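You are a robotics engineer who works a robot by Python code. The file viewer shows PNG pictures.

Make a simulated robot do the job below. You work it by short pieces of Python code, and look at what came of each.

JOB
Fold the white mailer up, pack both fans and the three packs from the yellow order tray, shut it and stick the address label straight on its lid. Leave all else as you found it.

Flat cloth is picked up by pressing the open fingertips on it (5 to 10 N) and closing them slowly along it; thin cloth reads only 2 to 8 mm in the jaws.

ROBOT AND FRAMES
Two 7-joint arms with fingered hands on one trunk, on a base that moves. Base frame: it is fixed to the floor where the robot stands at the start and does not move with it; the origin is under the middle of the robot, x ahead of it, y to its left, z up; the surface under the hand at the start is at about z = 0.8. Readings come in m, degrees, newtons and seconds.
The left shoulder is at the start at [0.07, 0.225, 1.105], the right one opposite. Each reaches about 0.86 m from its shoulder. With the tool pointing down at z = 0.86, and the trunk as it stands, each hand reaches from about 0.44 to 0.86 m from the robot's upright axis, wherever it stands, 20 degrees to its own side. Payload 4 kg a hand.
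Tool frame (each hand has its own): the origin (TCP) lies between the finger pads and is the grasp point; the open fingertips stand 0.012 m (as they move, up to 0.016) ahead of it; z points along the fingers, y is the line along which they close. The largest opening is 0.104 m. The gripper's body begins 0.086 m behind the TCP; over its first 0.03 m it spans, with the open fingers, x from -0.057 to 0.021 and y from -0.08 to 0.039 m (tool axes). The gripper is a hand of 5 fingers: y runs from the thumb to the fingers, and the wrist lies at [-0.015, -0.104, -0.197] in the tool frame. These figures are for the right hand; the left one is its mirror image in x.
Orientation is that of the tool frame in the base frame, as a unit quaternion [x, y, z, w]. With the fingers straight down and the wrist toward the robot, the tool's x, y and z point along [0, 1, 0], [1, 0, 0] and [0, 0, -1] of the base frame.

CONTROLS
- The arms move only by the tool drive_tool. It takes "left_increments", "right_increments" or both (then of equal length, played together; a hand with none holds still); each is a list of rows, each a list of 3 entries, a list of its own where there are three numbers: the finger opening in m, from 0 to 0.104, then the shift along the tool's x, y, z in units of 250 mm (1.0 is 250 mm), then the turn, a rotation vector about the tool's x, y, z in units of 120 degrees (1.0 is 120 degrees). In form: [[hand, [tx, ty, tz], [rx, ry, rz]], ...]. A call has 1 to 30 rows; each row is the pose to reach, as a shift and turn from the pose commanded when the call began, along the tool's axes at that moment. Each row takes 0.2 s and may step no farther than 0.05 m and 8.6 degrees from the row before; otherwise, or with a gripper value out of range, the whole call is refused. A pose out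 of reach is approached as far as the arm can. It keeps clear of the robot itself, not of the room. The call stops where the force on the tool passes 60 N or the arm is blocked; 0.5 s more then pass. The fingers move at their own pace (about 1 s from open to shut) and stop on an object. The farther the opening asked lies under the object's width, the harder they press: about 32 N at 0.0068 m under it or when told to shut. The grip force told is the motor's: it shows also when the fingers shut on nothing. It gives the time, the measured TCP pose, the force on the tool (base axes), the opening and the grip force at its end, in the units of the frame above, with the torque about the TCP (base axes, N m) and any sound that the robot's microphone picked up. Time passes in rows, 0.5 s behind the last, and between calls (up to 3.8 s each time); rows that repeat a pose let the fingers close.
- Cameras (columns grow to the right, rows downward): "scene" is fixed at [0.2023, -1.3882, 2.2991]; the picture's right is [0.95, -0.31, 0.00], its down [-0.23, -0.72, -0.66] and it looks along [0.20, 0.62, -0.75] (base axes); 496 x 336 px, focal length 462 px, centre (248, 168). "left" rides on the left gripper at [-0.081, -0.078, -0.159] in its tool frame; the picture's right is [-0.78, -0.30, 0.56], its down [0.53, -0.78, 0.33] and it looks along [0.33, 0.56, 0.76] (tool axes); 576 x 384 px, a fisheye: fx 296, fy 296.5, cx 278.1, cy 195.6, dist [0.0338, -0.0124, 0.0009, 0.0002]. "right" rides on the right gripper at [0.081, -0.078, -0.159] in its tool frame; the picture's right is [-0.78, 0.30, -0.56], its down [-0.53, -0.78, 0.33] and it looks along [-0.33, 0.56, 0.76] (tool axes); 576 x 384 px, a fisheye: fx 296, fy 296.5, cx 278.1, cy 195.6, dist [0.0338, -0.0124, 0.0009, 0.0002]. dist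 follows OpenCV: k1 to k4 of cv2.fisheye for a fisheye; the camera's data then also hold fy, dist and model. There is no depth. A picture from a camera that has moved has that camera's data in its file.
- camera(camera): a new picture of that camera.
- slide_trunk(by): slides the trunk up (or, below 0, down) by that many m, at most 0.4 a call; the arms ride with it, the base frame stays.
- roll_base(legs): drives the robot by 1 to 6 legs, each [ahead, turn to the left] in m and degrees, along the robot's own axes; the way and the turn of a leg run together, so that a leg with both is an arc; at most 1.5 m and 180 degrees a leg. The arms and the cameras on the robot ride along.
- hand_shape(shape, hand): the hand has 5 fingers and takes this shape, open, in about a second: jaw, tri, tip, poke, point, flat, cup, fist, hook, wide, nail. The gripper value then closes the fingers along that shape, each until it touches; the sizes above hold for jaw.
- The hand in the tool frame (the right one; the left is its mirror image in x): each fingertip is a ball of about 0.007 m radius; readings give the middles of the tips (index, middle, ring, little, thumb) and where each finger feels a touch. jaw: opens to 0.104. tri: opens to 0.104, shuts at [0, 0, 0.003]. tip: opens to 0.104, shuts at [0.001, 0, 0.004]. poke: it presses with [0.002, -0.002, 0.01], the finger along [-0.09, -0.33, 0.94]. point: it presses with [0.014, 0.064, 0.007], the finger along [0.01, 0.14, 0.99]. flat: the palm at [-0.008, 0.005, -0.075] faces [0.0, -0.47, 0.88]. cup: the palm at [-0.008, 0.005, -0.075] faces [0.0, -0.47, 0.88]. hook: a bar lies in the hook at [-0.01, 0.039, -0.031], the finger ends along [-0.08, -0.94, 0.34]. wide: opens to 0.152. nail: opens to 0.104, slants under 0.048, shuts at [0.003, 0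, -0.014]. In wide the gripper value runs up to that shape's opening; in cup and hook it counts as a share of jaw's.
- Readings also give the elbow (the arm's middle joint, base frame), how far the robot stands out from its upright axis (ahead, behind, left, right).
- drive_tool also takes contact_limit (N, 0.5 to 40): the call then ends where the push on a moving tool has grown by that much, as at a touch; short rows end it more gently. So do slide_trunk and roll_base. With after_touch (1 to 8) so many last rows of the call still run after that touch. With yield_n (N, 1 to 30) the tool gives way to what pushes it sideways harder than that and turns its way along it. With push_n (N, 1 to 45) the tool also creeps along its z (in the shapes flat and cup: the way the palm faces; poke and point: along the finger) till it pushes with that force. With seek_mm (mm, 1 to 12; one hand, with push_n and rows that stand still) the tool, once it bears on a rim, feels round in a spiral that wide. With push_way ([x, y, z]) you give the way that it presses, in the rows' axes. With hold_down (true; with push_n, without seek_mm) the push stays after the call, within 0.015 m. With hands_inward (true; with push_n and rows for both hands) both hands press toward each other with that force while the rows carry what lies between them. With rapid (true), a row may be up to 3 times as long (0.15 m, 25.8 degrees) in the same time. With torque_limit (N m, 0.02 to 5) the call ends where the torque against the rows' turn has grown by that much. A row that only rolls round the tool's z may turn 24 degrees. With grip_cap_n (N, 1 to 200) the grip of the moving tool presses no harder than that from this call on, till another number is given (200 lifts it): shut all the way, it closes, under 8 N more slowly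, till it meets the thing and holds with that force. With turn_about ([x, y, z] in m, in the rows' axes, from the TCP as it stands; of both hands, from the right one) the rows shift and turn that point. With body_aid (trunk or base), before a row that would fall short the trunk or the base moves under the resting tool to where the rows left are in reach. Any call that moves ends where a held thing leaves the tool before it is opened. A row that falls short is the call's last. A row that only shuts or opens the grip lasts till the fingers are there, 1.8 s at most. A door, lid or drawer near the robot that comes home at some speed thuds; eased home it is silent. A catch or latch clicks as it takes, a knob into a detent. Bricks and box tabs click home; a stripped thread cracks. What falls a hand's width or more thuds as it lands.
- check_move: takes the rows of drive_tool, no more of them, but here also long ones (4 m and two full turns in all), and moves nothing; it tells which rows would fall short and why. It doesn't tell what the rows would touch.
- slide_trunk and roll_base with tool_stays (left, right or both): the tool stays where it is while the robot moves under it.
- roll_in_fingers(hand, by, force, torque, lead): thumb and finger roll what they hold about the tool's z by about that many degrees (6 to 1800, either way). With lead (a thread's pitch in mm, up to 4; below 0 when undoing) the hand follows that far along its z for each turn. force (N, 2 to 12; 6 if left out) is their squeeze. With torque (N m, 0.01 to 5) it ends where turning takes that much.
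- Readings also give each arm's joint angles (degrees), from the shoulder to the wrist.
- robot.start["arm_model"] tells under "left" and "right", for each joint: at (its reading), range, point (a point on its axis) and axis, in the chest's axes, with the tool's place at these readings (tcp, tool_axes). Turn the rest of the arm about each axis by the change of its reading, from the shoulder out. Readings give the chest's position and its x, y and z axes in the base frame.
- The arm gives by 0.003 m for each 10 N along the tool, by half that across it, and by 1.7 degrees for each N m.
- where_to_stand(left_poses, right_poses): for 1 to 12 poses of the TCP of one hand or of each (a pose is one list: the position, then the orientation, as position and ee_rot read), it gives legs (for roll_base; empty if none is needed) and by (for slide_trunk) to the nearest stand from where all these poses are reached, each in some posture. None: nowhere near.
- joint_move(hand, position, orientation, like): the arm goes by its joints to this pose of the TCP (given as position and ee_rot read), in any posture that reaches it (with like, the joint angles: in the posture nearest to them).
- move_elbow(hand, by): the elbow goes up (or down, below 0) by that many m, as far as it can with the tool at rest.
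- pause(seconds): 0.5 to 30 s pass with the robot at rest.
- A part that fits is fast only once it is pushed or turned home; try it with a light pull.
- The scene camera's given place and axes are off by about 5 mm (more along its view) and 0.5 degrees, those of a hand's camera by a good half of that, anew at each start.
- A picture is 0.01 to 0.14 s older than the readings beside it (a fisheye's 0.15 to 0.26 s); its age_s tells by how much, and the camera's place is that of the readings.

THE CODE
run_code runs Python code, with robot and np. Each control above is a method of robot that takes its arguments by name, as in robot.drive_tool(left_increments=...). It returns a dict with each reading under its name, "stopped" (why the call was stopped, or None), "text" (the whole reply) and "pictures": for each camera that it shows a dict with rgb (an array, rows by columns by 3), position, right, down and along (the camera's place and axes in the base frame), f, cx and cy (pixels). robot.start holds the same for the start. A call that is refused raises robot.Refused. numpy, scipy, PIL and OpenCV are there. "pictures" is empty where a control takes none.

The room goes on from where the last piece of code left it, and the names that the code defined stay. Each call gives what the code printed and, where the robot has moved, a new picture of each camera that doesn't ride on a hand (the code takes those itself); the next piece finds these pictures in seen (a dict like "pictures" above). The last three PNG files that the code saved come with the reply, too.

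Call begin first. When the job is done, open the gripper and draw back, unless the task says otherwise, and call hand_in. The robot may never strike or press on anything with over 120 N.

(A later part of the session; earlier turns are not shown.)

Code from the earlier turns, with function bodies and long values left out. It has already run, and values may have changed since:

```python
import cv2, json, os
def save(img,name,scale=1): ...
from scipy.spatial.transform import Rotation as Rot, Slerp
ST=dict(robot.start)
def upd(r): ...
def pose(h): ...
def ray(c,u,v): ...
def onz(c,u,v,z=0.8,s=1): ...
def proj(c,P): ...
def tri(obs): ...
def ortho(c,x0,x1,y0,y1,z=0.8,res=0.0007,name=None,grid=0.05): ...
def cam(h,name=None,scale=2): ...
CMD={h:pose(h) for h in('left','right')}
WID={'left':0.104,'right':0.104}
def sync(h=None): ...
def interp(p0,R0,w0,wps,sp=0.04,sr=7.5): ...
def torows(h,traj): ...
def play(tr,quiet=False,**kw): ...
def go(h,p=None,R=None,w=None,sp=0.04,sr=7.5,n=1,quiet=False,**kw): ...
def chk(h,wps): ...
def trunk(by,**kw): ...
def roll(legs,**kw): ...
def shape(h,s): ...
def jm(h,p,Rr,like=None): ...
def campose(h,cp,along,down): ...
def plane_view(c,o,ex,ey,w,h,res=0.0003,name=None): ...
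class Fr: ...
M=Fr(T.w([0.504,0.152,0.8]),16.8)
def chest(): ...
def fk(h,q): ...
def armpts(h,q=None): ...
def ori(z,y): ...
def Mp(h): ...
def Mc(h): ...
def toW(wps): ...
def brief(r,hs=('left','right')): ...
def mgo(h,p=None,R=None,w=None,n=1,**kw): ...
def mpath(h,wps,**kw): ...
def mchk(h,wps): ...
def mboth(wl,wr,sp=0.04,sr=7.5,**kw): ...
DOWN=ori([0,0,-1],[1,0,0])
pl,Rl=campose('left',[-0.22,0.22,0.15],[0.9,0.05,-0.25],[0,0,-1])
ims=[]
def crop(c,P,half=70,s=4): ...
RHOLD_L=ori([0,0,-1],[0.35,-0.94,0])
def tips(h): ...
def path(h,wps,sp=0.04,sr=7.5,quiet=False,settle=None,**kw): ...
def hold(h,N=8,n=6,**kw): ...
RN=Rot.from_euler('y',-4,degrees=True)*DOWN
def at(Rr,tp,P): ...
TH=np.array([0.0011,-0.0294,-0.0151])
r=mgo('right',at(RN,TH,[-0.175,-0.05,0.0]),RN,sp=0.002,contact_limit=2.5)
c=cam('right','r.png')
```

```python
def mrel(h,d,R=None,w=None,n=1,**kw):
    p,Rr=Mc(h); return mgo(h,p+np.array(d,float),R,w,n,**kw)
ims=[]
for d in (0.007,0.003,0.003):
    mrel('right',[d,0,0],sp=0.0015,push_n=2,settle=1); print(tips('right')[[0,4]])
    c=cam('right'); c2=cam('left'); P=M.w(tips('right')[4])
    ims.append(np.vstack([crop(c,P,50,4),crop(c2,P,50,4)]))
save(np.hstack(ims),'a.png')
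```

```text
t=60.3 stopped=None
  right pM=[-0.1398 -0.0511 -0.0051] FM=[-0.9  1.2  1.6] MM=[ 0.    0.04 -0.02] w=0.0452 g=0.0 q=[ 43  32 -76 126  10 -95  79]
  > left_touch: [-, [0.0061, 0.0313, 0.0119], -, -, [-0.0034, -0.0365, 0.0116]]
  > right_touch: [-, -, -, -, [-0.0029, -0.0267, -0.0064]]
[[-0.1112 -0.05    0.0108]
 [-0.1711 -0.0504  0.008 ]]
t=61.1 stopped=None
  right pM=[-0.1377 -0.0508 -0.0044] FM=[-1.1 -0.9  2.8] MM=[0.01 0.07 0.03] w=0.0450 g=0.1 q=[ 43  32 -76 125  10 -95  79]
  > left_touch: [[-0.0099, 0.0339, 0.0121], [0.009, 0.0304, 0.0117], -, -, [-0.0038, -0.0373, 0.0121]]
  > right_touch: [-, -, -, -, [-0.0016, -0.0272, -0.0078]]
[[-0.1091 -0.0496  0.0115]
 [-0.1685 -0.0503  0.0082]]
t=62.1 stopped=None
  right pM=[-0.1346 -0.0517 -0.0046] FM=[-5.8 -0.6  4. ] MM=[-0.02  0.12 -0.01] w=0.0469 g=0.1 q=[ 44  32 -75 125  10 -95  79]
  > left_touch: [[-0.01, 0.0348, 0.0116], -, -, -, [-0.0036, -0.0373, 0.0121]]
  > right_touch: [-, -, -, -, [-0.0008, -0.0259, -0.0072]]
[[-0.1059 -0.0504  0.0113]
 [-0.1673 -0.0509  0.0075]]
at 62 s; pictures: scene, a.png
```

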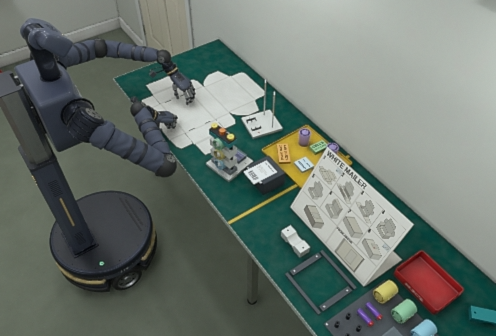

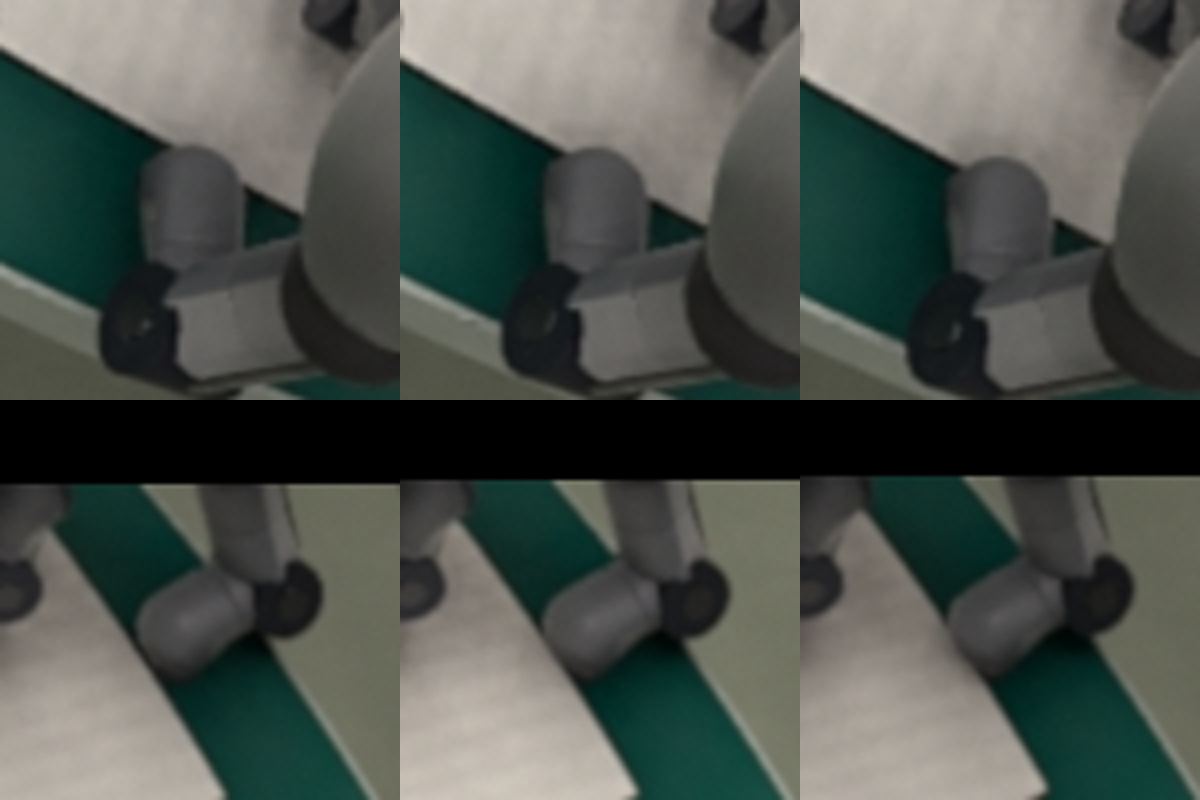

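```python
def look(name='a.png',hs=('left','right'),s=1.4):
    cs={h:cam(h) for h in hs}
    save(np.hstack([cs[h]['rgb'] for h in hs]),name,s); return cs
mpath('right',[(Mc('right')[0]+[0.0005,0,0.005],None,None),(Mc('right')[0]+[0.0015,0,0.013],None,None)],sp=0.002)
print(tips('right')[[0,4]])
cs=look()
```

```text
t=64.6 stopped=None
  right pM=[-0.1346 -0.0508  0.0081] FM=[ 0.9 -0.1 -1.2] MM=[-0.04  0.02  0.04] w=0.0442 g=0.1 q=[ 44  32 -74 126  12 -96  78]
  > left_mean force: [-0.07, -0.03, 8.15]
  > left_touch: [[-0.0086, 0.0337, 0.0116], [0.0075, 0.0312, 0.0122], -, -, [-0.0033, -0.0371, 0.0119]]
  > right_mean force: [0.2, -0.33, 0.15]
[[-0.106  -0.0497  0.024 ]
 [-0.1649 -0.0504  0.0217]]
at 65 s; pictures: scene, a.png
```

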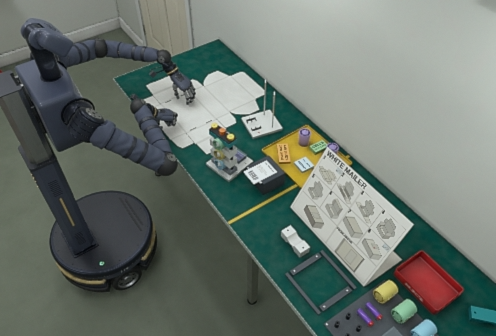

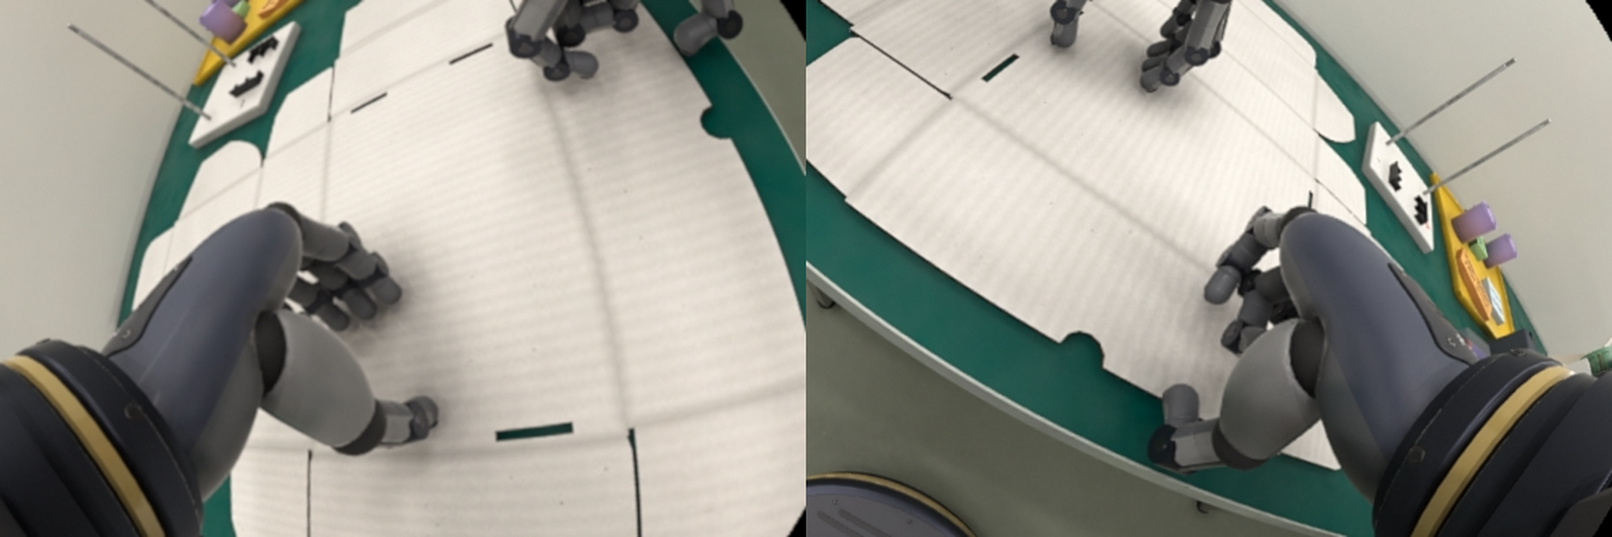

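```python
hold('left',20)
mgo('right',at(RN,TH,[-0.174,-0.05,0.014]),RN,quiet=True)
r=mgo('right',at(RN,TH,[-0.174,-0.05,0.0]),RN,sp=0.002,contact_limit=2.5,quiet=True)
ims=[]
for d in (0.006,0.003,0.003):
    mrel('right',[d,0,0],sp=0.001,push_n=5,settle=1); print(tips('right')[[0,4]])
    c=cam('right'); c2=cam('left'); P=M.w(tips('right')[4])
    ims.append(np.vstack([crop(c,P,40,5),crop(c2,P,40,5)]))
mrel('right',[0.0003,0,0.004],sp=0.001); print(tips('right')[[0,4]])
c=cam('right'); c2=cam('left'); P=M.w(tips('right')[4])
ims.append(np.vstack([crop(c,P,40,5),crop(c2,P,40,5)]))
save(np.hstack(ims),'a.png')
```

```text
t=66.3 stopped=None
  left pM=[0.0168 0.0703 0.014 ] FM=[-0.3 -1.  18.4] MM=[0.38 0.25 0.  ] w=0.0504 g=0.1 q=[ 67  29 -77  77  88 -54 -30]
  > left_mean force: [-0.98, -0.78, 18.08]
  > left_touch: [[-0.0089, 0.0343, 0.0121], [0.0085, 0.0321, 0.0122], -, -, [-0.0046, -0.0363, 0.0122]]
  > right_mean force: [0.02, -0.12, -0.09]
  dev right [ 0.0004 -0.0006  0.0078] 0.7 deg
t=69.5 stopped=stopped in row 5 (right hand): the force on the tool changed by as much as was asked; the commanded pose now lies on the row's line, as far along as the tool got
  right pM=[-0.1434 -0.0518 -0.0052] FM=[-0.4 -0.8  0.2] MM=[ 0.01  0.07 -0.04] w=0.0444 g=0.0 q=[ 42  31 -76 126   8 -96  79]
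  > left_touch: [[-0.0104, 0.0341, 0.0122], [0.0079, 0.0301, 0.012], -, -, [-0.0041, -0.037, 0.0118]]
  > right_touch: [-, -, -, -, [-0.0023, -0.033, -0.0071]]
  > stopped in row 5 (right hand): the force on the tool changed by as much as was asked; the commanded pose now lies on the row's line, as far along as the tool got
t=71.4 stopped=None
  right pM=[-0.1381 -0.0513 -0.0057] FM=[-1.4 -0.9  4.6] MM=[ 0.02  0.11 -0.06] w=0.0456 g=0.1 q=[ 43  31 -75 125   9 -96  79]
  > left_touch: [[-0.0101, 0.0333, 0.0105], [0.0071, 0.0298, 0.0104], -, -, [-0.0032, -0.0367, 0.0112]]
  > right_touch: [-, -, -, -, [-0.0022, -0.0292, -0.0071]]
[[-0.1097 -0.0503  0.0105]
 [-0.1701 -0.0501  0.0073]]
t=72.7 stopped=None
  right pM=[-0.1343 -0.0512 -0.0037] FM=[-0.6  0.1  4.1] MM=[ 0.02  0.15 -0.03] w=0.0449 g=0.1 q=[ 43  31 -75 124   9 -95  78]
  > left_touch: [[-0.0101, 0.0331, 0.0123], [0.0074, 0.0312, 0.0115], -, -, [-0.0029, -0.0367, 0.0125]]
  > right_touch: [-, -, -, -, [-0.0016, -0.0312, -0.0073]]
[[-0.1059 -0.0503  0.0125]
 [-0.1653 -0.0498  0.0088]]
t=74.0 stopped=None
  right pM=[-0.1335 -0.0512 -0.0039] FM=[-4.6  0.2  4.9] MM=[ 0.01  0.16 -0.01] w=0.0443 g=0.0 q=[ 43  31 -75 124  10 -95  78]
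  > left_touch: [[-0.0083, 0.0336, 0.012], [0.0073, 0.031, 0.0119], -, -, [-0.0037, -0.0371, 0.0119]]
  > right_touch: [-, -, -, -, [-0.0006, -0.0284, -0.007]]
[[-0.105  -0.0501  0.0122]
 [-0.1655 -0.0501  0.0078]]
t=75.9 stopped=None
  right pM=[-0.1335 -0.0512 -0.0036] FM=[-5.3 -2.  -0.2] MM=[ 0.05 -0.06  0.  ] w=0.0452 g=0.1 q=[ 43  31 -75 124   9 -95  78]
  > left_mean force: [-0.21, -0.71, 19.69]
  > left_touch: [[-0.0101, 0.0343, 0.0124], [0.0071, 0.0309, 0.0116], -, -, [-0.0042, -0.0372, 0.0114]]
  > right_mean force: [-4.85, -2.47, -0.1]
  > right_touch: [-, -, -, -, [-0.0014, -0.0264, -0.007]]
[[-0.105  -0.0501  0.0125]
 [-0.1655 -0.0501  0.0081]]
at 76 s; pictures: scene, a.png
```

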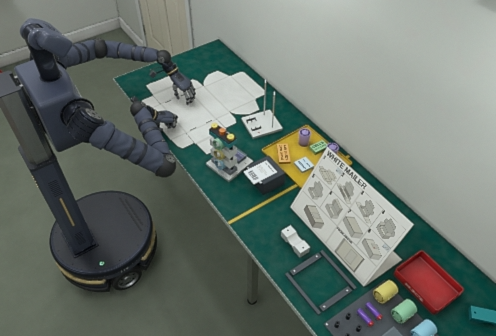

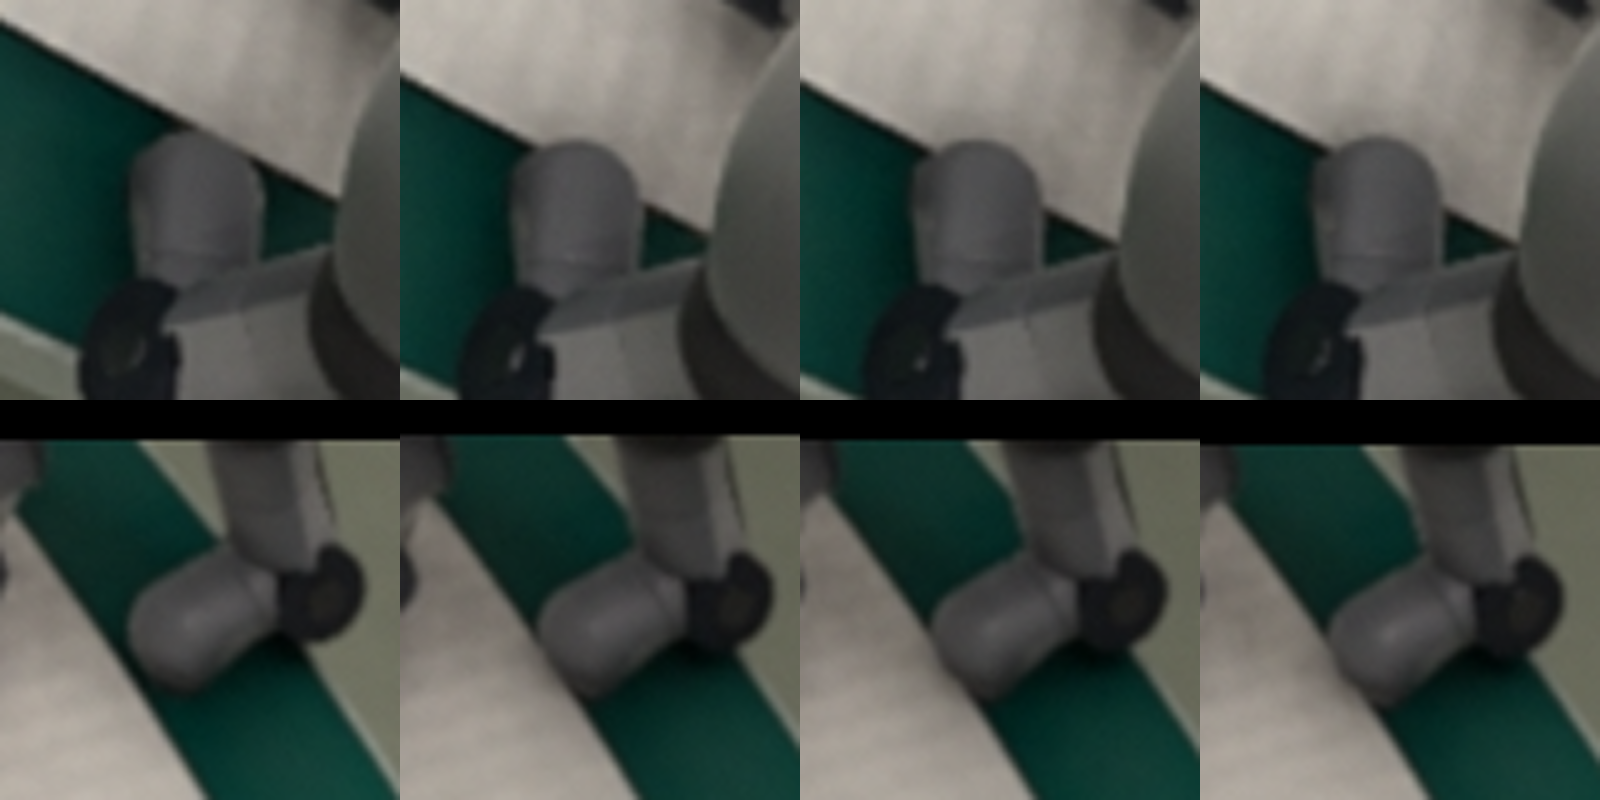

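```python
ims=[]
for d in ([0.0005,0,0.003],[0.0005,0,0.003],[0.0007,0,0.004],[0.001,0,0.004]):
    mrel('right',d,sp=0.001); print(tips('right')[[4]])
    c=cam('right'); c2=cam('left'); P=M.w(tips('right')[4])
    ims.append(np.vstack([crop(c,P,40,5),crop(c2,P,40,5)]))
save(np.hstack(ims),'a.png')
```

```text
dev right [-0.0005  0.0002 -0.004 ] 0.1 deg
t=77.3 stopped=None
  right pM=[-0.1331 -0.0509 -0.0009] FM=[-6.6 -0.9 -1.1] MM=[-0.01 -0.05  0.01] w=0.0448 g=0.1 q=[ 43  31 -75 124  10 -96  78]
  > left_mean force: [0.55, 0.0, 19.23]
  > left_touch: [[-0.0106, 0.0343, 0.0124], [0.0067, 0.0307, 0.0119], -, -, [-0.0039, -0.0374, 0.0118]]
  > right_mean force: [-5.83, -2.62, -1.25]
  > right_touch: [-, -, -, -, [-0.0024, -0.0253, -0.0071]]
[[-0.1639 -0.0497  0.0116]]
  dev right [ 0.0009 -0.0009 -0.0041] 0.3 deg
t=78.8 stopped=None
  right pM=[-0.1316 -0.0523  0.002 ] FM=[-3.1 -0.2 -0.3] MM=[-0.02 -0.02 -0.02] w=0.0446 g=0.0 q=[ 43  31 -74 125  10 -96  78]
  > left_mean force: [0.22, -0.75, 19.56]
  > left_touch: [[-0.0103, 0.0344, 0.0113], [0.0066, 0.0309, 0.012], -, -, [-0.0037, -0.0361, 0.0115]]
  > right_mean force: [-4.82, -2.32, -0.99]
  > right_touch: [-, -, -, -, [-0.0026, -0.0252, -0.0072]]
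[[-0.1624 -0.051   0.0144]]
t=80.6 stopped=None
  right pM=[-0.132  -0.0522  0.0082] FM=[-5.6 -0.9 -1.4] MM=[ 0.01 -0.04  0.02] w=0.0451 g=0.1 q=[ 44  31 -74 125  10 -96  78]
  > left_mean force: [0.12, -0.34, 20.9]
  > left_touch: [[-0.0104, 0.035, 0.0122], [0.0084, 0.0312, 0.0117], -, -, [-0.0043, -0.037, 0.0126]]
  > right_mean force: [-3.75, -2.14, -1.12]
  > right_touch: [-, -, -, -, [-0.0025, -0.0251, -0.0058]]
[[-0.1635 -0.051   0.0208]]
t=82.1 stopped=None
  right pM=[-0.1282 -0.0496  0.012 ] FM=[-0.4  0.2  1.2] MM=[-0.02 -0.    0.  ] w=0.0445 g=0.0 q=[ 44  31 -73 125  11 -97  77]
  > left_mean force: [-0.99, -0.7, 20.23]
  > left_touch: [[-0.0101, 0.0327, 0.0117], [0.0088, 0.0312, 0.0122], -, -, [-0.0043, -0.037, 0.0107]]
  > right_mean force: [0.39, -0.07, 0.13]
[[-0.1579 -0.0487  0.0243]]
at 82 s; pictures: scene, a.png
```

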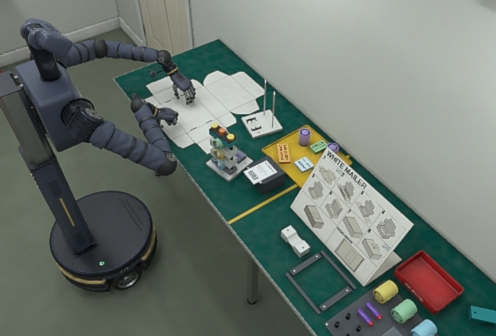

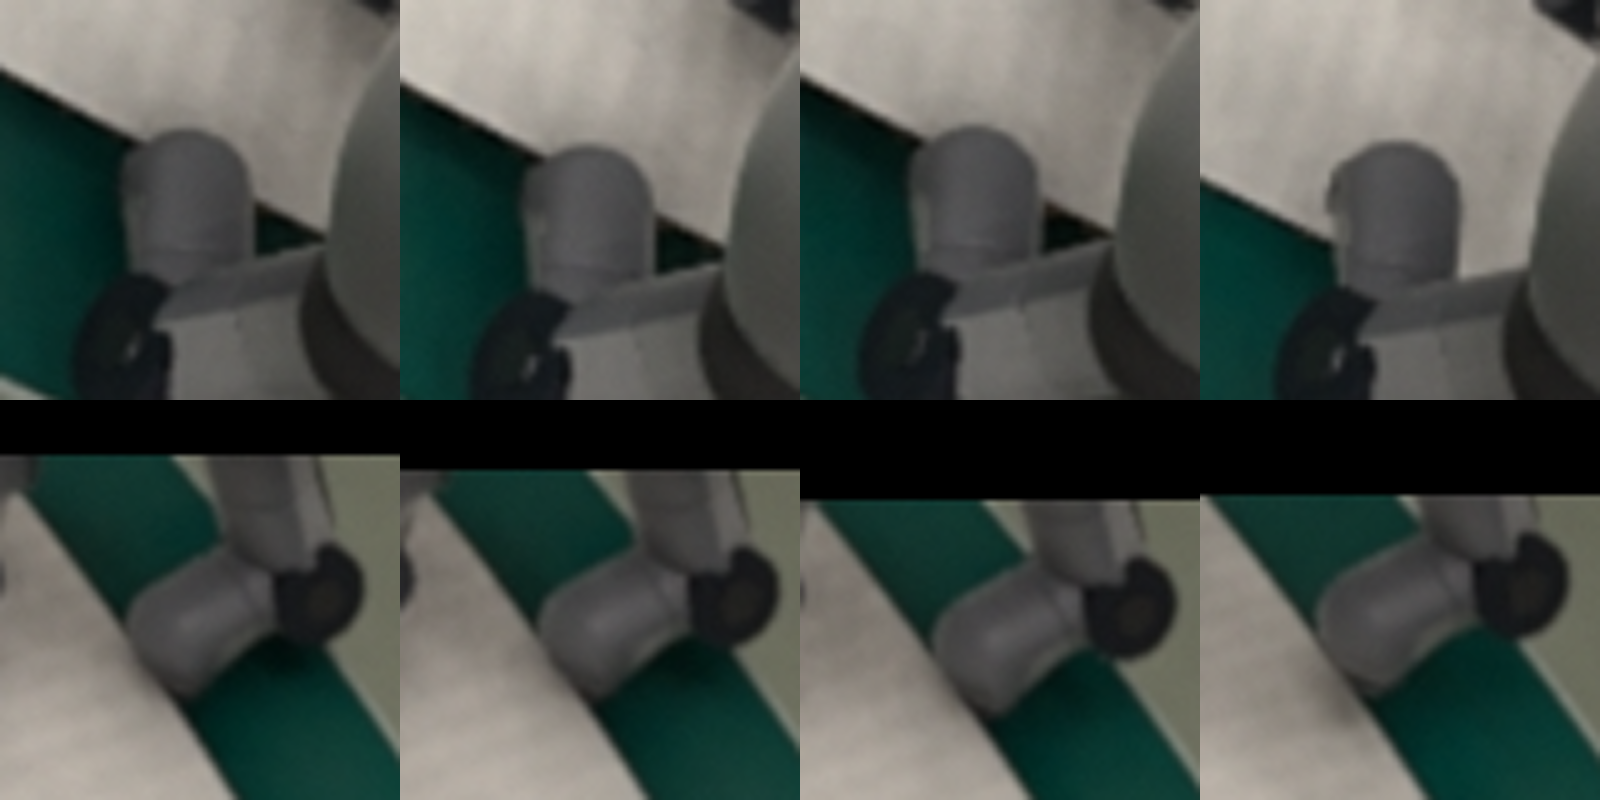

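```python
HU=0.0805;HV=0.124;HE=0.1205;H=0.080
def mir(P,su=1,sv=1): return np.array(P,float)*[su,sv]
PAN={}
PAN['base']=(None,None,None,[(-HU,-HV),(HU,-HV),(HU,HV),(-HU,HV)])
PAN['F']=('base',(-HU,0),(0,1),[(-HU,-HE),(-HU-H,-HE),(-HU-H,-0.01),(-HU-H+0.01,0),(-HU-H,0.01),(-HU-H,HE),(-HU,HE)])
PAN['B']=('base',(HU,0),(0,-1),[(HU,-HE),(HU+0.079,-HE),(HU+0.079,HE),(HU,HE)])
UL=HU+0.079;UT=UL+0.157
PAN['lid']=('B',(UL,0),(0,-1),[(UL,-0.1125),(UT,-0.1125),(UT,0.1125),(UL,0.1125)])
PAN['tuck']=('lid',(UT,0),(0,-1),[(UT,-0.109),(UT+0.058,-0.109),(UT+0.071,-0.103),(UT+0.076,-0.09),(UT+0.076,0.09),(UT+0.071,0.103),(UT+0.058,0.109),(UT,0.109)])
for n,sg in(('L',1),('R',-1)):
    ear=[(HU+0.003,HE),(HU+0.003,0.1975),(0.143,0.1975),(0.155,0.173),(0.158,HE)]
    PAN['eF'+n]=('F',(0,sg*HE),(sg,0),mir(ear,-1,sg))
    PAN['eB'+n]=('B',(0,sg*HE),(sg,0),mir(ear,1,sg))
    PAN['o'+n]=('base',(0,sg*HV),(sg,0),mir([(-0.082,HV),(-0.082,0.204),(0.082,0.204),(0.082,HV)],1,sg))
    PAN['r'+n]=('o'+n,(0,sg*0.204),(sg,0),mir([(-0.078,0.204),(-0.078,0.212),(0.078,0.212),(0.078,0.204)],1,sg))
    PAN['i'+n]=('r'+n,(0,sg*0.212),(sg,0),mir([(-0.078,0.212),(-0.0755,0.289),(-0.057,0.289),(-0.057,0.292),(-0.028,0.292),(-0.028,0.289),(0.028,0.289),(0.028,0.292),(0.057,0.292),(0.057,0.289),(0.0755,0.289),(0.078,0.212)],1,sg))
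    PAN['f'+n]=('lid',(0,sg*0.1125),(sg,0),mir([(0.161,0.1125),(0.167,0.133),(0.18,0.15),(0.2,0.167),(0.228,0.1845),(0.286,0.1845),(0.309,0.1125)],1,sg))
ANG={k:0. for k in PAN}; BOX=np.array([0.,0.,0.])
ZB=0.0018
def ptf(k,ang=None,box=None):
    ang=ANG if ang is None else ang; box=BOX if box is None else box
    par,pt,ax,_=PAN[k]
    if par is None: return Rot.from_euler('z',box[2],degrees=True).as_matrix(),np.array([box[0],box[1],ZB])
    Rp,tp=ptf(par,ang,box); Ri=Rot.from_rotvec(np.array([*ax,0.])*np.radians(ang[k])).as_matrix(); pt=np.array([*pt,0.])
    return Rp@Ri,Rp@(pt-Ri@pt)+tp
def ppt(k,uv,n=0,ang=None,box=None):
    Rm,t=ptf(k,ang,box); uv=np.atleast_2d(np.array(uv,float)); P=np.c_[uv,np.full(len(uv),n)]@Rm.T+t
    return P[0] if len(P)==1 else P
def overlay(c,s=2,keys=None,ang=None,box=None,al=0.55):
    im=cv2.resize(c['rgb'],None,fx=s,fy=s,interpolation=cv2.INTER_CUBIC); ov=im.copy()
    for k in (keys or PAN):
        P=ppt(k,PAN[k][3],0,ang,box); P=np.vstack([P,P[:1]])
        Q=np.vstack([np.linspace(P[i],P[i+1],8) for i in range(len(P)-1)])
        uv=(proj(c,M.w(Q))+.5)*s-.5
        col={'e':(0,120,255),'f':(255,0,255),'i':(0,200,0)}.get(k[0],(255,0,0))
        cv2.polylines(ov,[np.round(uv*8).astype(np.int32)],False,col,1,cv2.LINE_AA,3)
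    return cv2.addWeighted(im,1-al,ov,al,0)
def look(ov=True,hs=('left','right'),s=2,keys=None):
    global CS
    CS={h:cam(h) for h in hs}
    for h in hs: save(overlay(CS[h],s,keys) if ov else cv2.resize(CS[h]['rgb'],None,fx=s,fy=s,interpolation=cv2.INTER_CUBIC),h[0]+'.png')
    return CS
look();
```

```text
at 82 s; pictures: l.png, r.png
```

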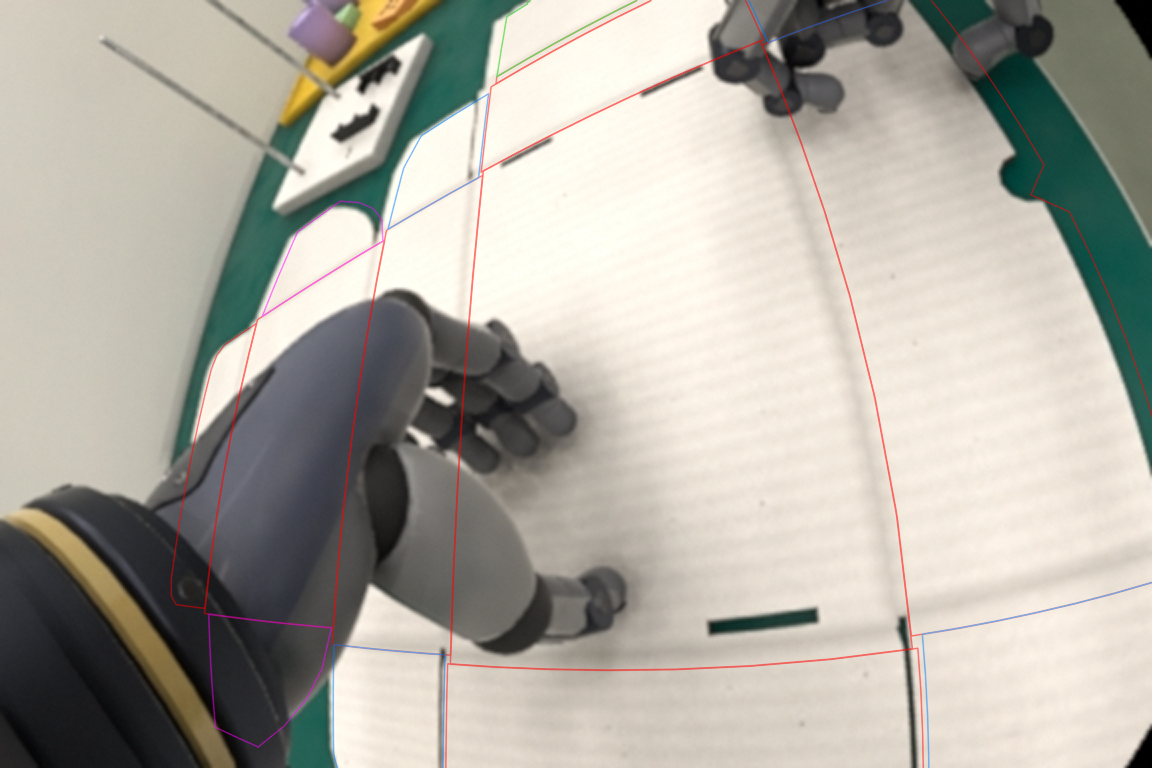

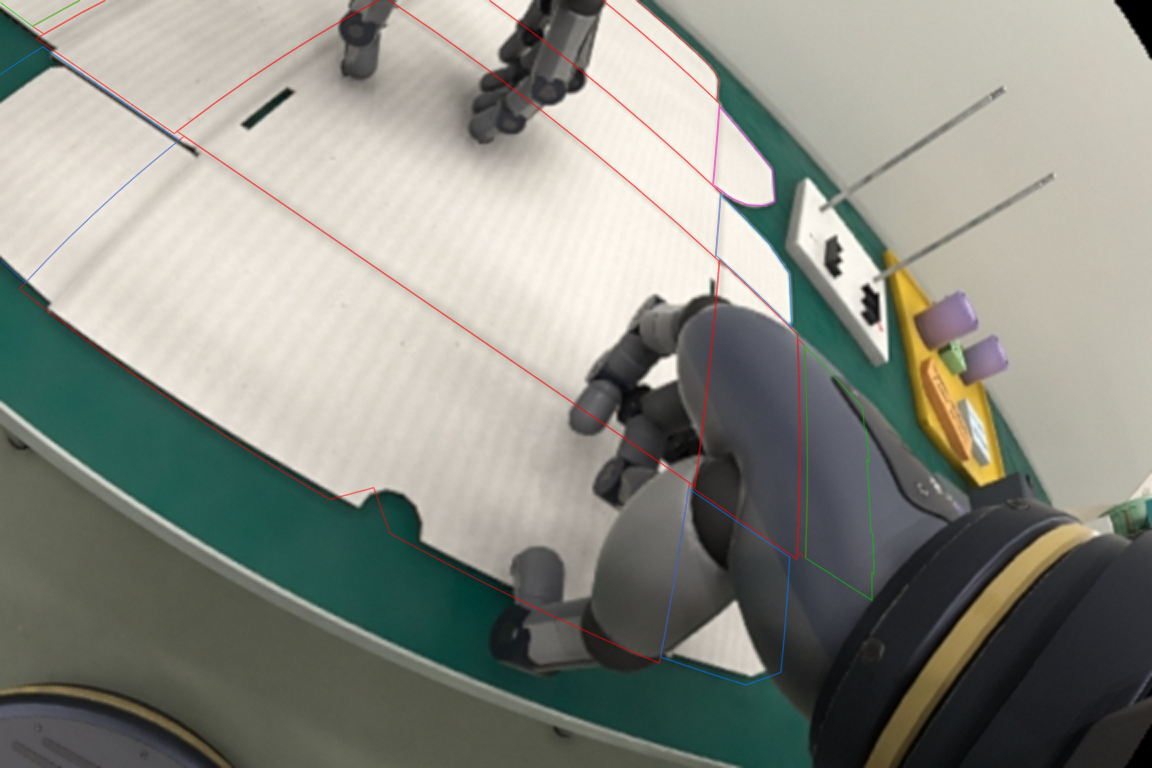

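```python
def way(h,d): return [float(x) for x in Mc(h)[1].inv().apply(np.array(d,float)/np.linalg.norm(d))]
hold('left',28)
mgo('right',at(RN,TH,[-0.173,-0.035,0.016]),RN,quiet=True); sync('right')
r=mgo('right',at(RN,TH,[-0.173,-0.035,0.0]),RN,sp=0.002,contact_limit=2.5)
mrel('right',[0.008,0,0],sp=0.001,push_n=3,settle=1); print(tips('right')[[4]])
mrel('right',[0,0,0],n=5,push_n=8,push_way=way('right',[1,0,0]),settle=0); print(tips('right')[[4]])
mrel('right',[0,0,0.024],sp=0.002,push_n=8,push_way=way('right',[1,0,0]),settle=0); print(tips('right')[[4]])
look();
```

```text
t=83.5 stopped=None
  left pM=[0.0175 0.0691 0.0138] FM=[-1.2  0.4 27.5] MM=[ 0.24  0.18 -0.07] w=0.0509 g=0.0 q=[ 67  29 -77  77  88 -54 -31]
  > left_mean force: [-1.42, -0.12, 26.58]
  > left_touch: [[-0.01, 0.0339, 0.0117], [0.0083, 0.0311, 0.0129], -, -, [-0.0033, -0.0368, 0.0109]]
  > right_mean force: [0.16, 0.21, 0.04]
  dev right [0.0037 0.0001 0.0082] 0.3 deg
t=86.5 stopped=stopped in row 4 (right hand): the force on the tool changed by as much as was asked; the commanded pose now lies on the row's line, as far along as the tool got
  right pM=[-0.139  -0.0371 -0.0048] FM=[-0.8 -0.5  0.3] MM=[-0.01 -0.03 -0.01] w=0.0440 g=0.1 q=[ 42  29 -75 124   8 -96  78]
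  > left_touch: [[-0.0097, 0.0339, 0.012], [0.0074, 0.031, 0.012], -, -, [-0.0042, -0.0375, 0.0105]]
  > stopped in row 4 (right hand): the force on the tool changed by as much as was asked; the commanded pose now lies on the row's line, as far along as the tool got
t=88.4 stopped=None
  right pM=[-0.133  -0.0372 -0.0047] FM=[-3.6  0.8  4.3] MM=[-0.    0.09  0.01] w=0.0451 g=0.0 q=[ 43  29 -75 123   9 -96  78]
  > left_touch: [[-0.0093, 0.0334, 0.0116], [0.0088, 0.031, 0.0122], -, -, [-0.0037, -0.0369, 0.0115]]
  > right_touch: [-, -, -, -, [-0.002, -0.0275, -0.008]]
[[-0.1643 -0.0363  0.008 ]]
t=89.6 stopped=None
  right pM=[-0.1327 -0.035  -0.0039] FM=[-7.5 -2.2  3.8] MM=[0.02 0.03 0.01] w=0.0458 g=0.0 q=[ 43  28 -74 122   9 -95  77]
  > left_mean force: [0.0, 0.53, 26.16]
  > left_touch: [[-0.01, 0.0337, 0.0124], [0.0069, 0.0314, 0.012], -, -, [-0.004, -0.0375, 0.0118]]
  > right_mean force: [-4.85, -2.82, 4.77]
  > right_touch: [-, -, -, -, [-0.0002, -0.0261, -0.0077]]
[[-0.165  -0.0345  0.009 ]]
t=92.5 stopped=None
  right pM=[-0.1291 -0.0348  0.0192] FM=[-0.3 -0.2  0.3] MM=[-0.    0.02  0.  ] w=0.0447 g=0.2 q=[ 44  28 -72 124  11 -98  76]
  > left_touch: [[-0.0099, 0.0335, 0.0119], [0.0077, 0.0311, 0.0119], -, -, [-0.0043, -0.0362, 0.0121]]
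[[-0.1603 -0.0327  0.0313]]
at 93 s; pictures: scene, l.png, r.png
```

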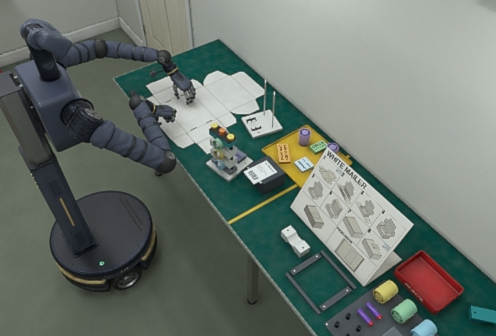

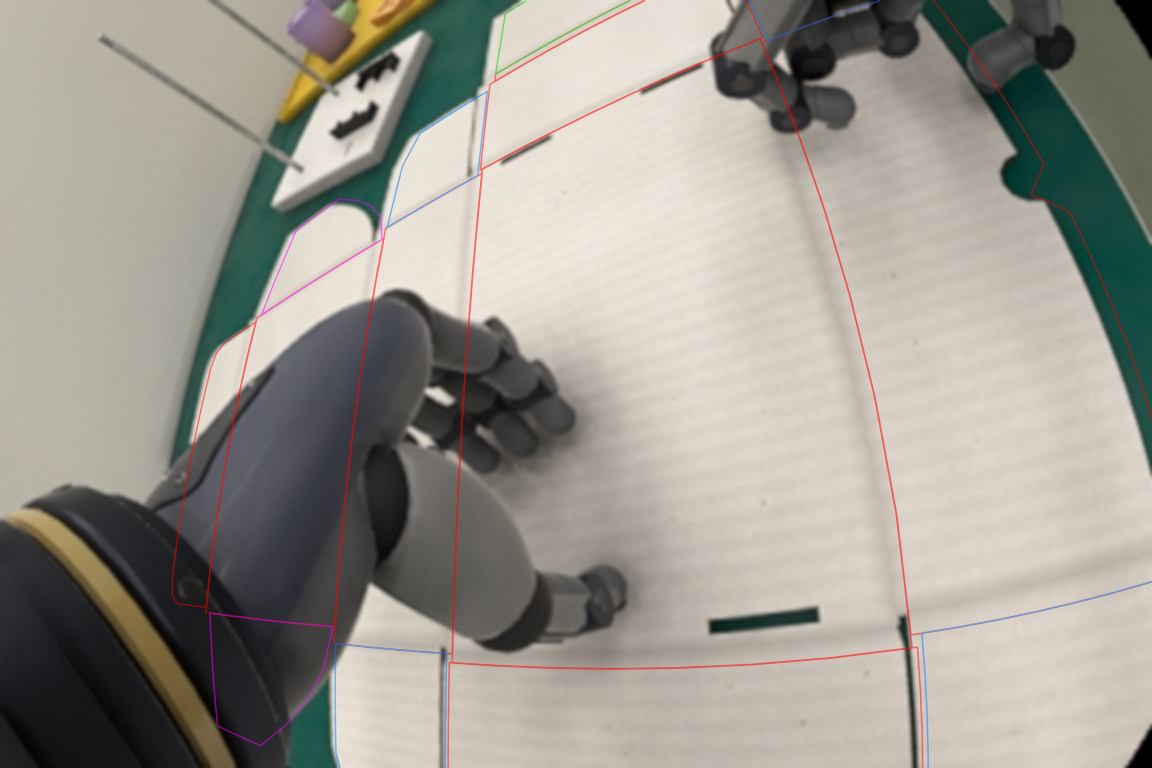

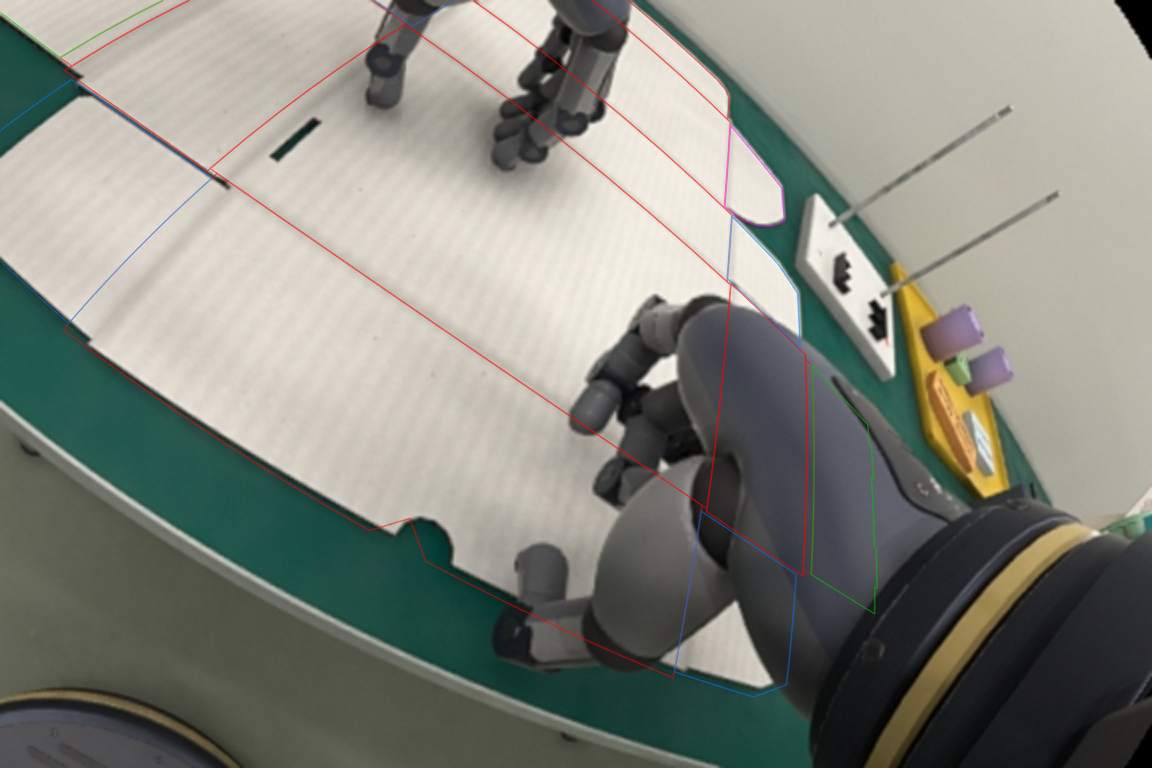

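```python
mgo('right',[-0.13,-0.13,0.14],DOWN,quiet=True); sync('right')
hold('left',8)
mrel('left',[-0.03,0.015,0],sp=0.006,push_n=8,settle=1)
BOX[:]=[-0.03+0.002,0.015-0.003,1.2]
look();
```

```text
t=95.6 stopped=None
  left pM=[0.0181 0.0709 0.0147] FM=[-1.   0.   6.2] MM=[-0.15 -0.05 -0.01] w=0.0492 g=0.1 q=[ 67  29 -76  77  88 -54 -30]
  > left_mean force: [-0.59, 0.29, 11.58]
  > left_touch: [[-0.01, 0.0332, 0.0115], [0.0077, 0.0309, 0.0119], -, -, [-0.0034, -0.0349, 0.0111]]
  > right_mean force: [-0.18, 0.02, -0.22]
t=97.5 stopped=None
  left pM=[-0.0108  0.0852  0.0139] FM=[0.9 0.6 9.2] MM=[0.01 0.01 0.04] w=0.0525 g=11.9 q=[ 65  35 -77  86  85 -53 -26]
  > left_touch: [[-0.009, 0.0341, 0.0111], [0.0066, 0.0308, 0.0124], -, -, [-0.0009, -0.0396, 0.0118]]
at 98 s; pictures: scene, l.png, r.png
```

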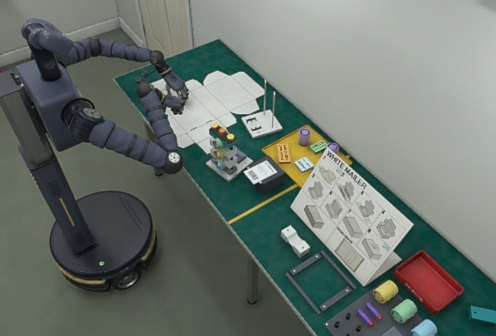

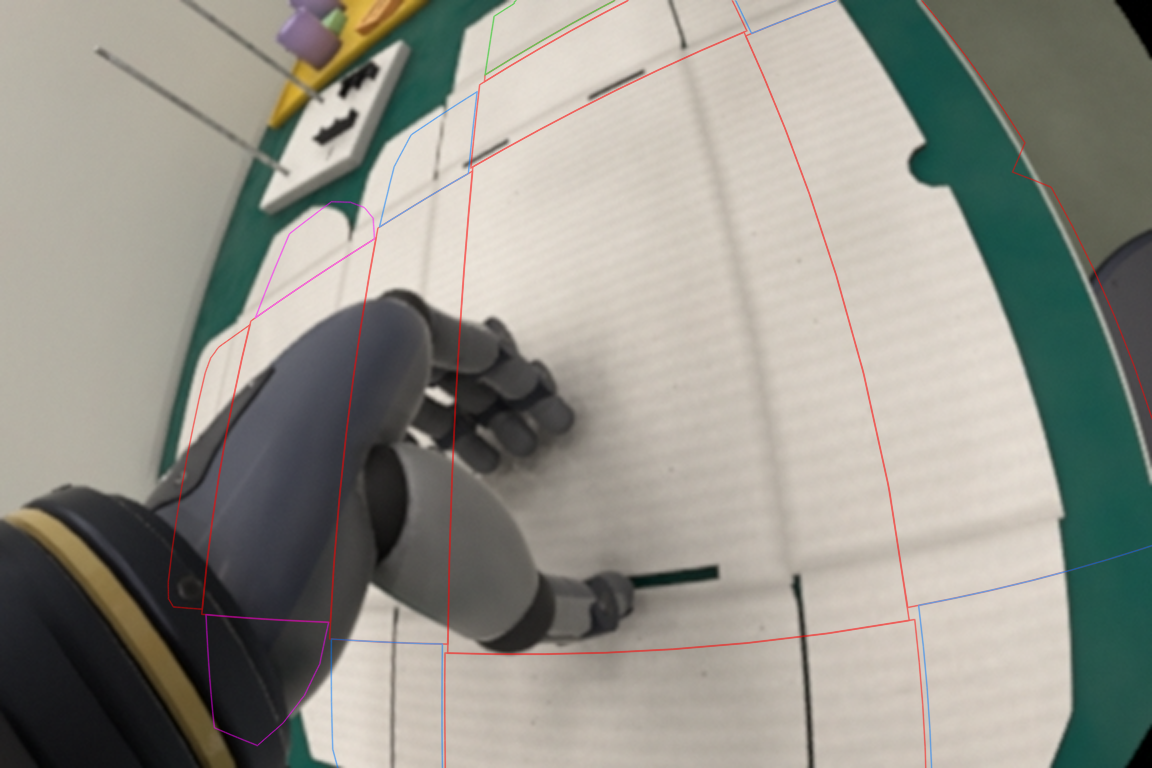

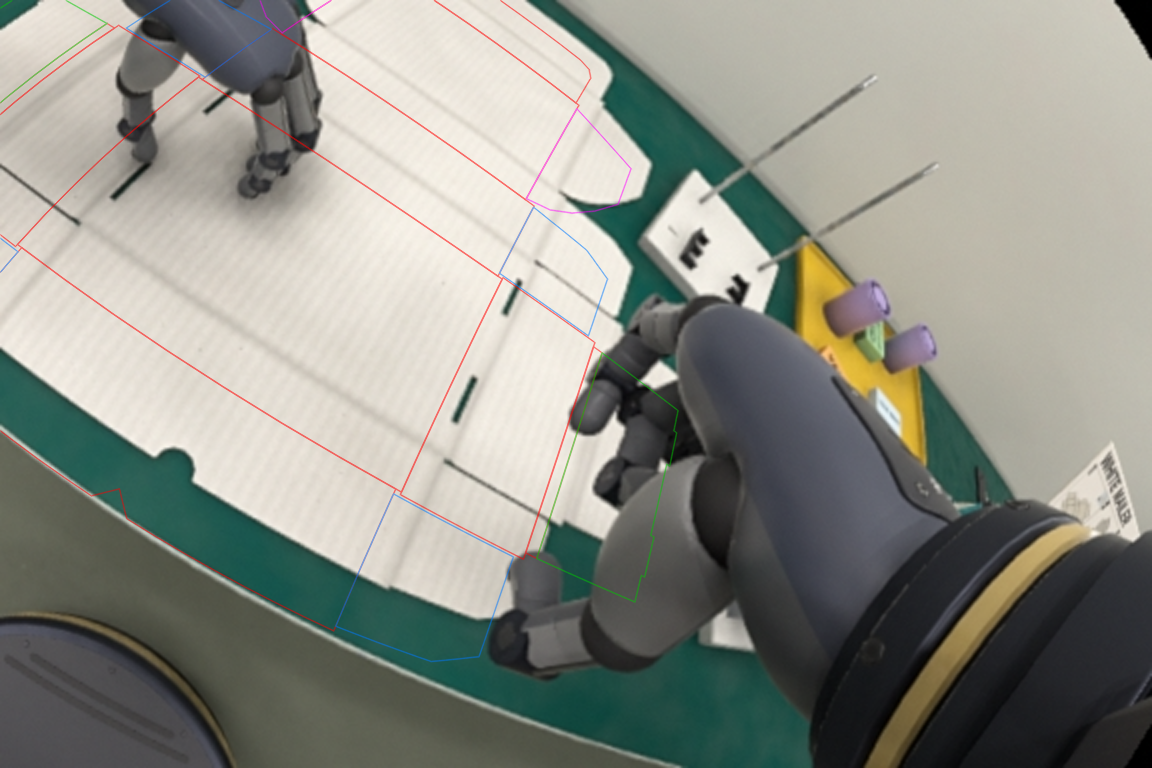

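```python
BOX[:]=[0.002,-0.003,1.2]
mrel('left',[0,0,0.12],quiet=True); sync('left')
TIPS={}
for sname in('point','poke','tip','hook','fist','flat'):
    r=shape('left',sname); TIPS[sname]=np.array(r['left_fingertips'])
    if sname in('point','poke','tip','hook','fist','flat'):
        TIPS[sname+'_im']=crop(cam('right'),pose('left')[0]+[0,0,0.04],110,2.4)
mgo('right',[-0.13,-0.13,0.14],DOWN,quiet=True)
save(np.vstack([np.hstack([TIPS[k+'_im'] for k in ks]) for ks in(('point','poke','tip'),('hook','fist','flat'))]),'a.png')
```

```text
dev left [-0.0007  0.0002 -0.0914] 0.4 deg
t=98.4 stopped=stopped in row 3 (left hand): the held thing left the tool; the commanded pose is now the measured one
  left pM=[-0.0114  0.0856  0.0425] FM=[0.5 0.3 0.1] MM=[-0.04  0.02  0.  ] w=0.0490 g=0.0 q=[ 67  35 -74  88  86 -56 -24]
  > stopped in row 3 (left hand): the held thing left the tool; the commanded pose is now the measured one
left point [[-0.0139, 0.0648, -0.0007], [0.0104, -0.007, -0.0519], [0.0253, -0.0106, -0.0587], [0.0374, -0.0103, -0.0612], [-0.0278, 0.0387, -0.0262]] 0.0001
left poke [[-0.0019, 0.0022, 0.0045], [0.009, -0.0026, -0.0445], [0.0247, -0.0068, -0.0492], [0.0379, -0.0074, -0.0542], [-0.0108, 0.0015, -0.039]] 0.0001
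left tip [[-0.0002, 0.0566, 0.0029], [0.0093, -0.0034, -0.047], [0.0252, -0.0074, -0.0554], [0.0357, -0.0078, -0.062], [0.0, -0.0573, 0.0023]] 0.0974
left hook [[-0.0086, 0.035, -0.0162], [0.0097, 0.0393, -0.0103], [0.0272, 0.0343, -0.0139], [0.0467, 0.0244, -0.0275], [-0.0488, 0.05, -0.0436]] 0.0401
left fist [[-0.0046, -0.0067, -0.0543], [0.0103, -0.0073, -0.0547], [0.0247, -0.0098, -0.0575], [0.037, -0.0099, -0.06], [-0.0213, 0.0223, -0.0204]] 0.0
left flat [[-0.0112, 0.0924, -0.021], [0.0114, 0.0987, -0.0134], [0.0324, 0.0906, -0.0169], [0.0532, 0.066, -0.0265], [-0.0428, 0.0553, -0.0454]] 0.0962
at 108 s; pictures: scene, a.png
```

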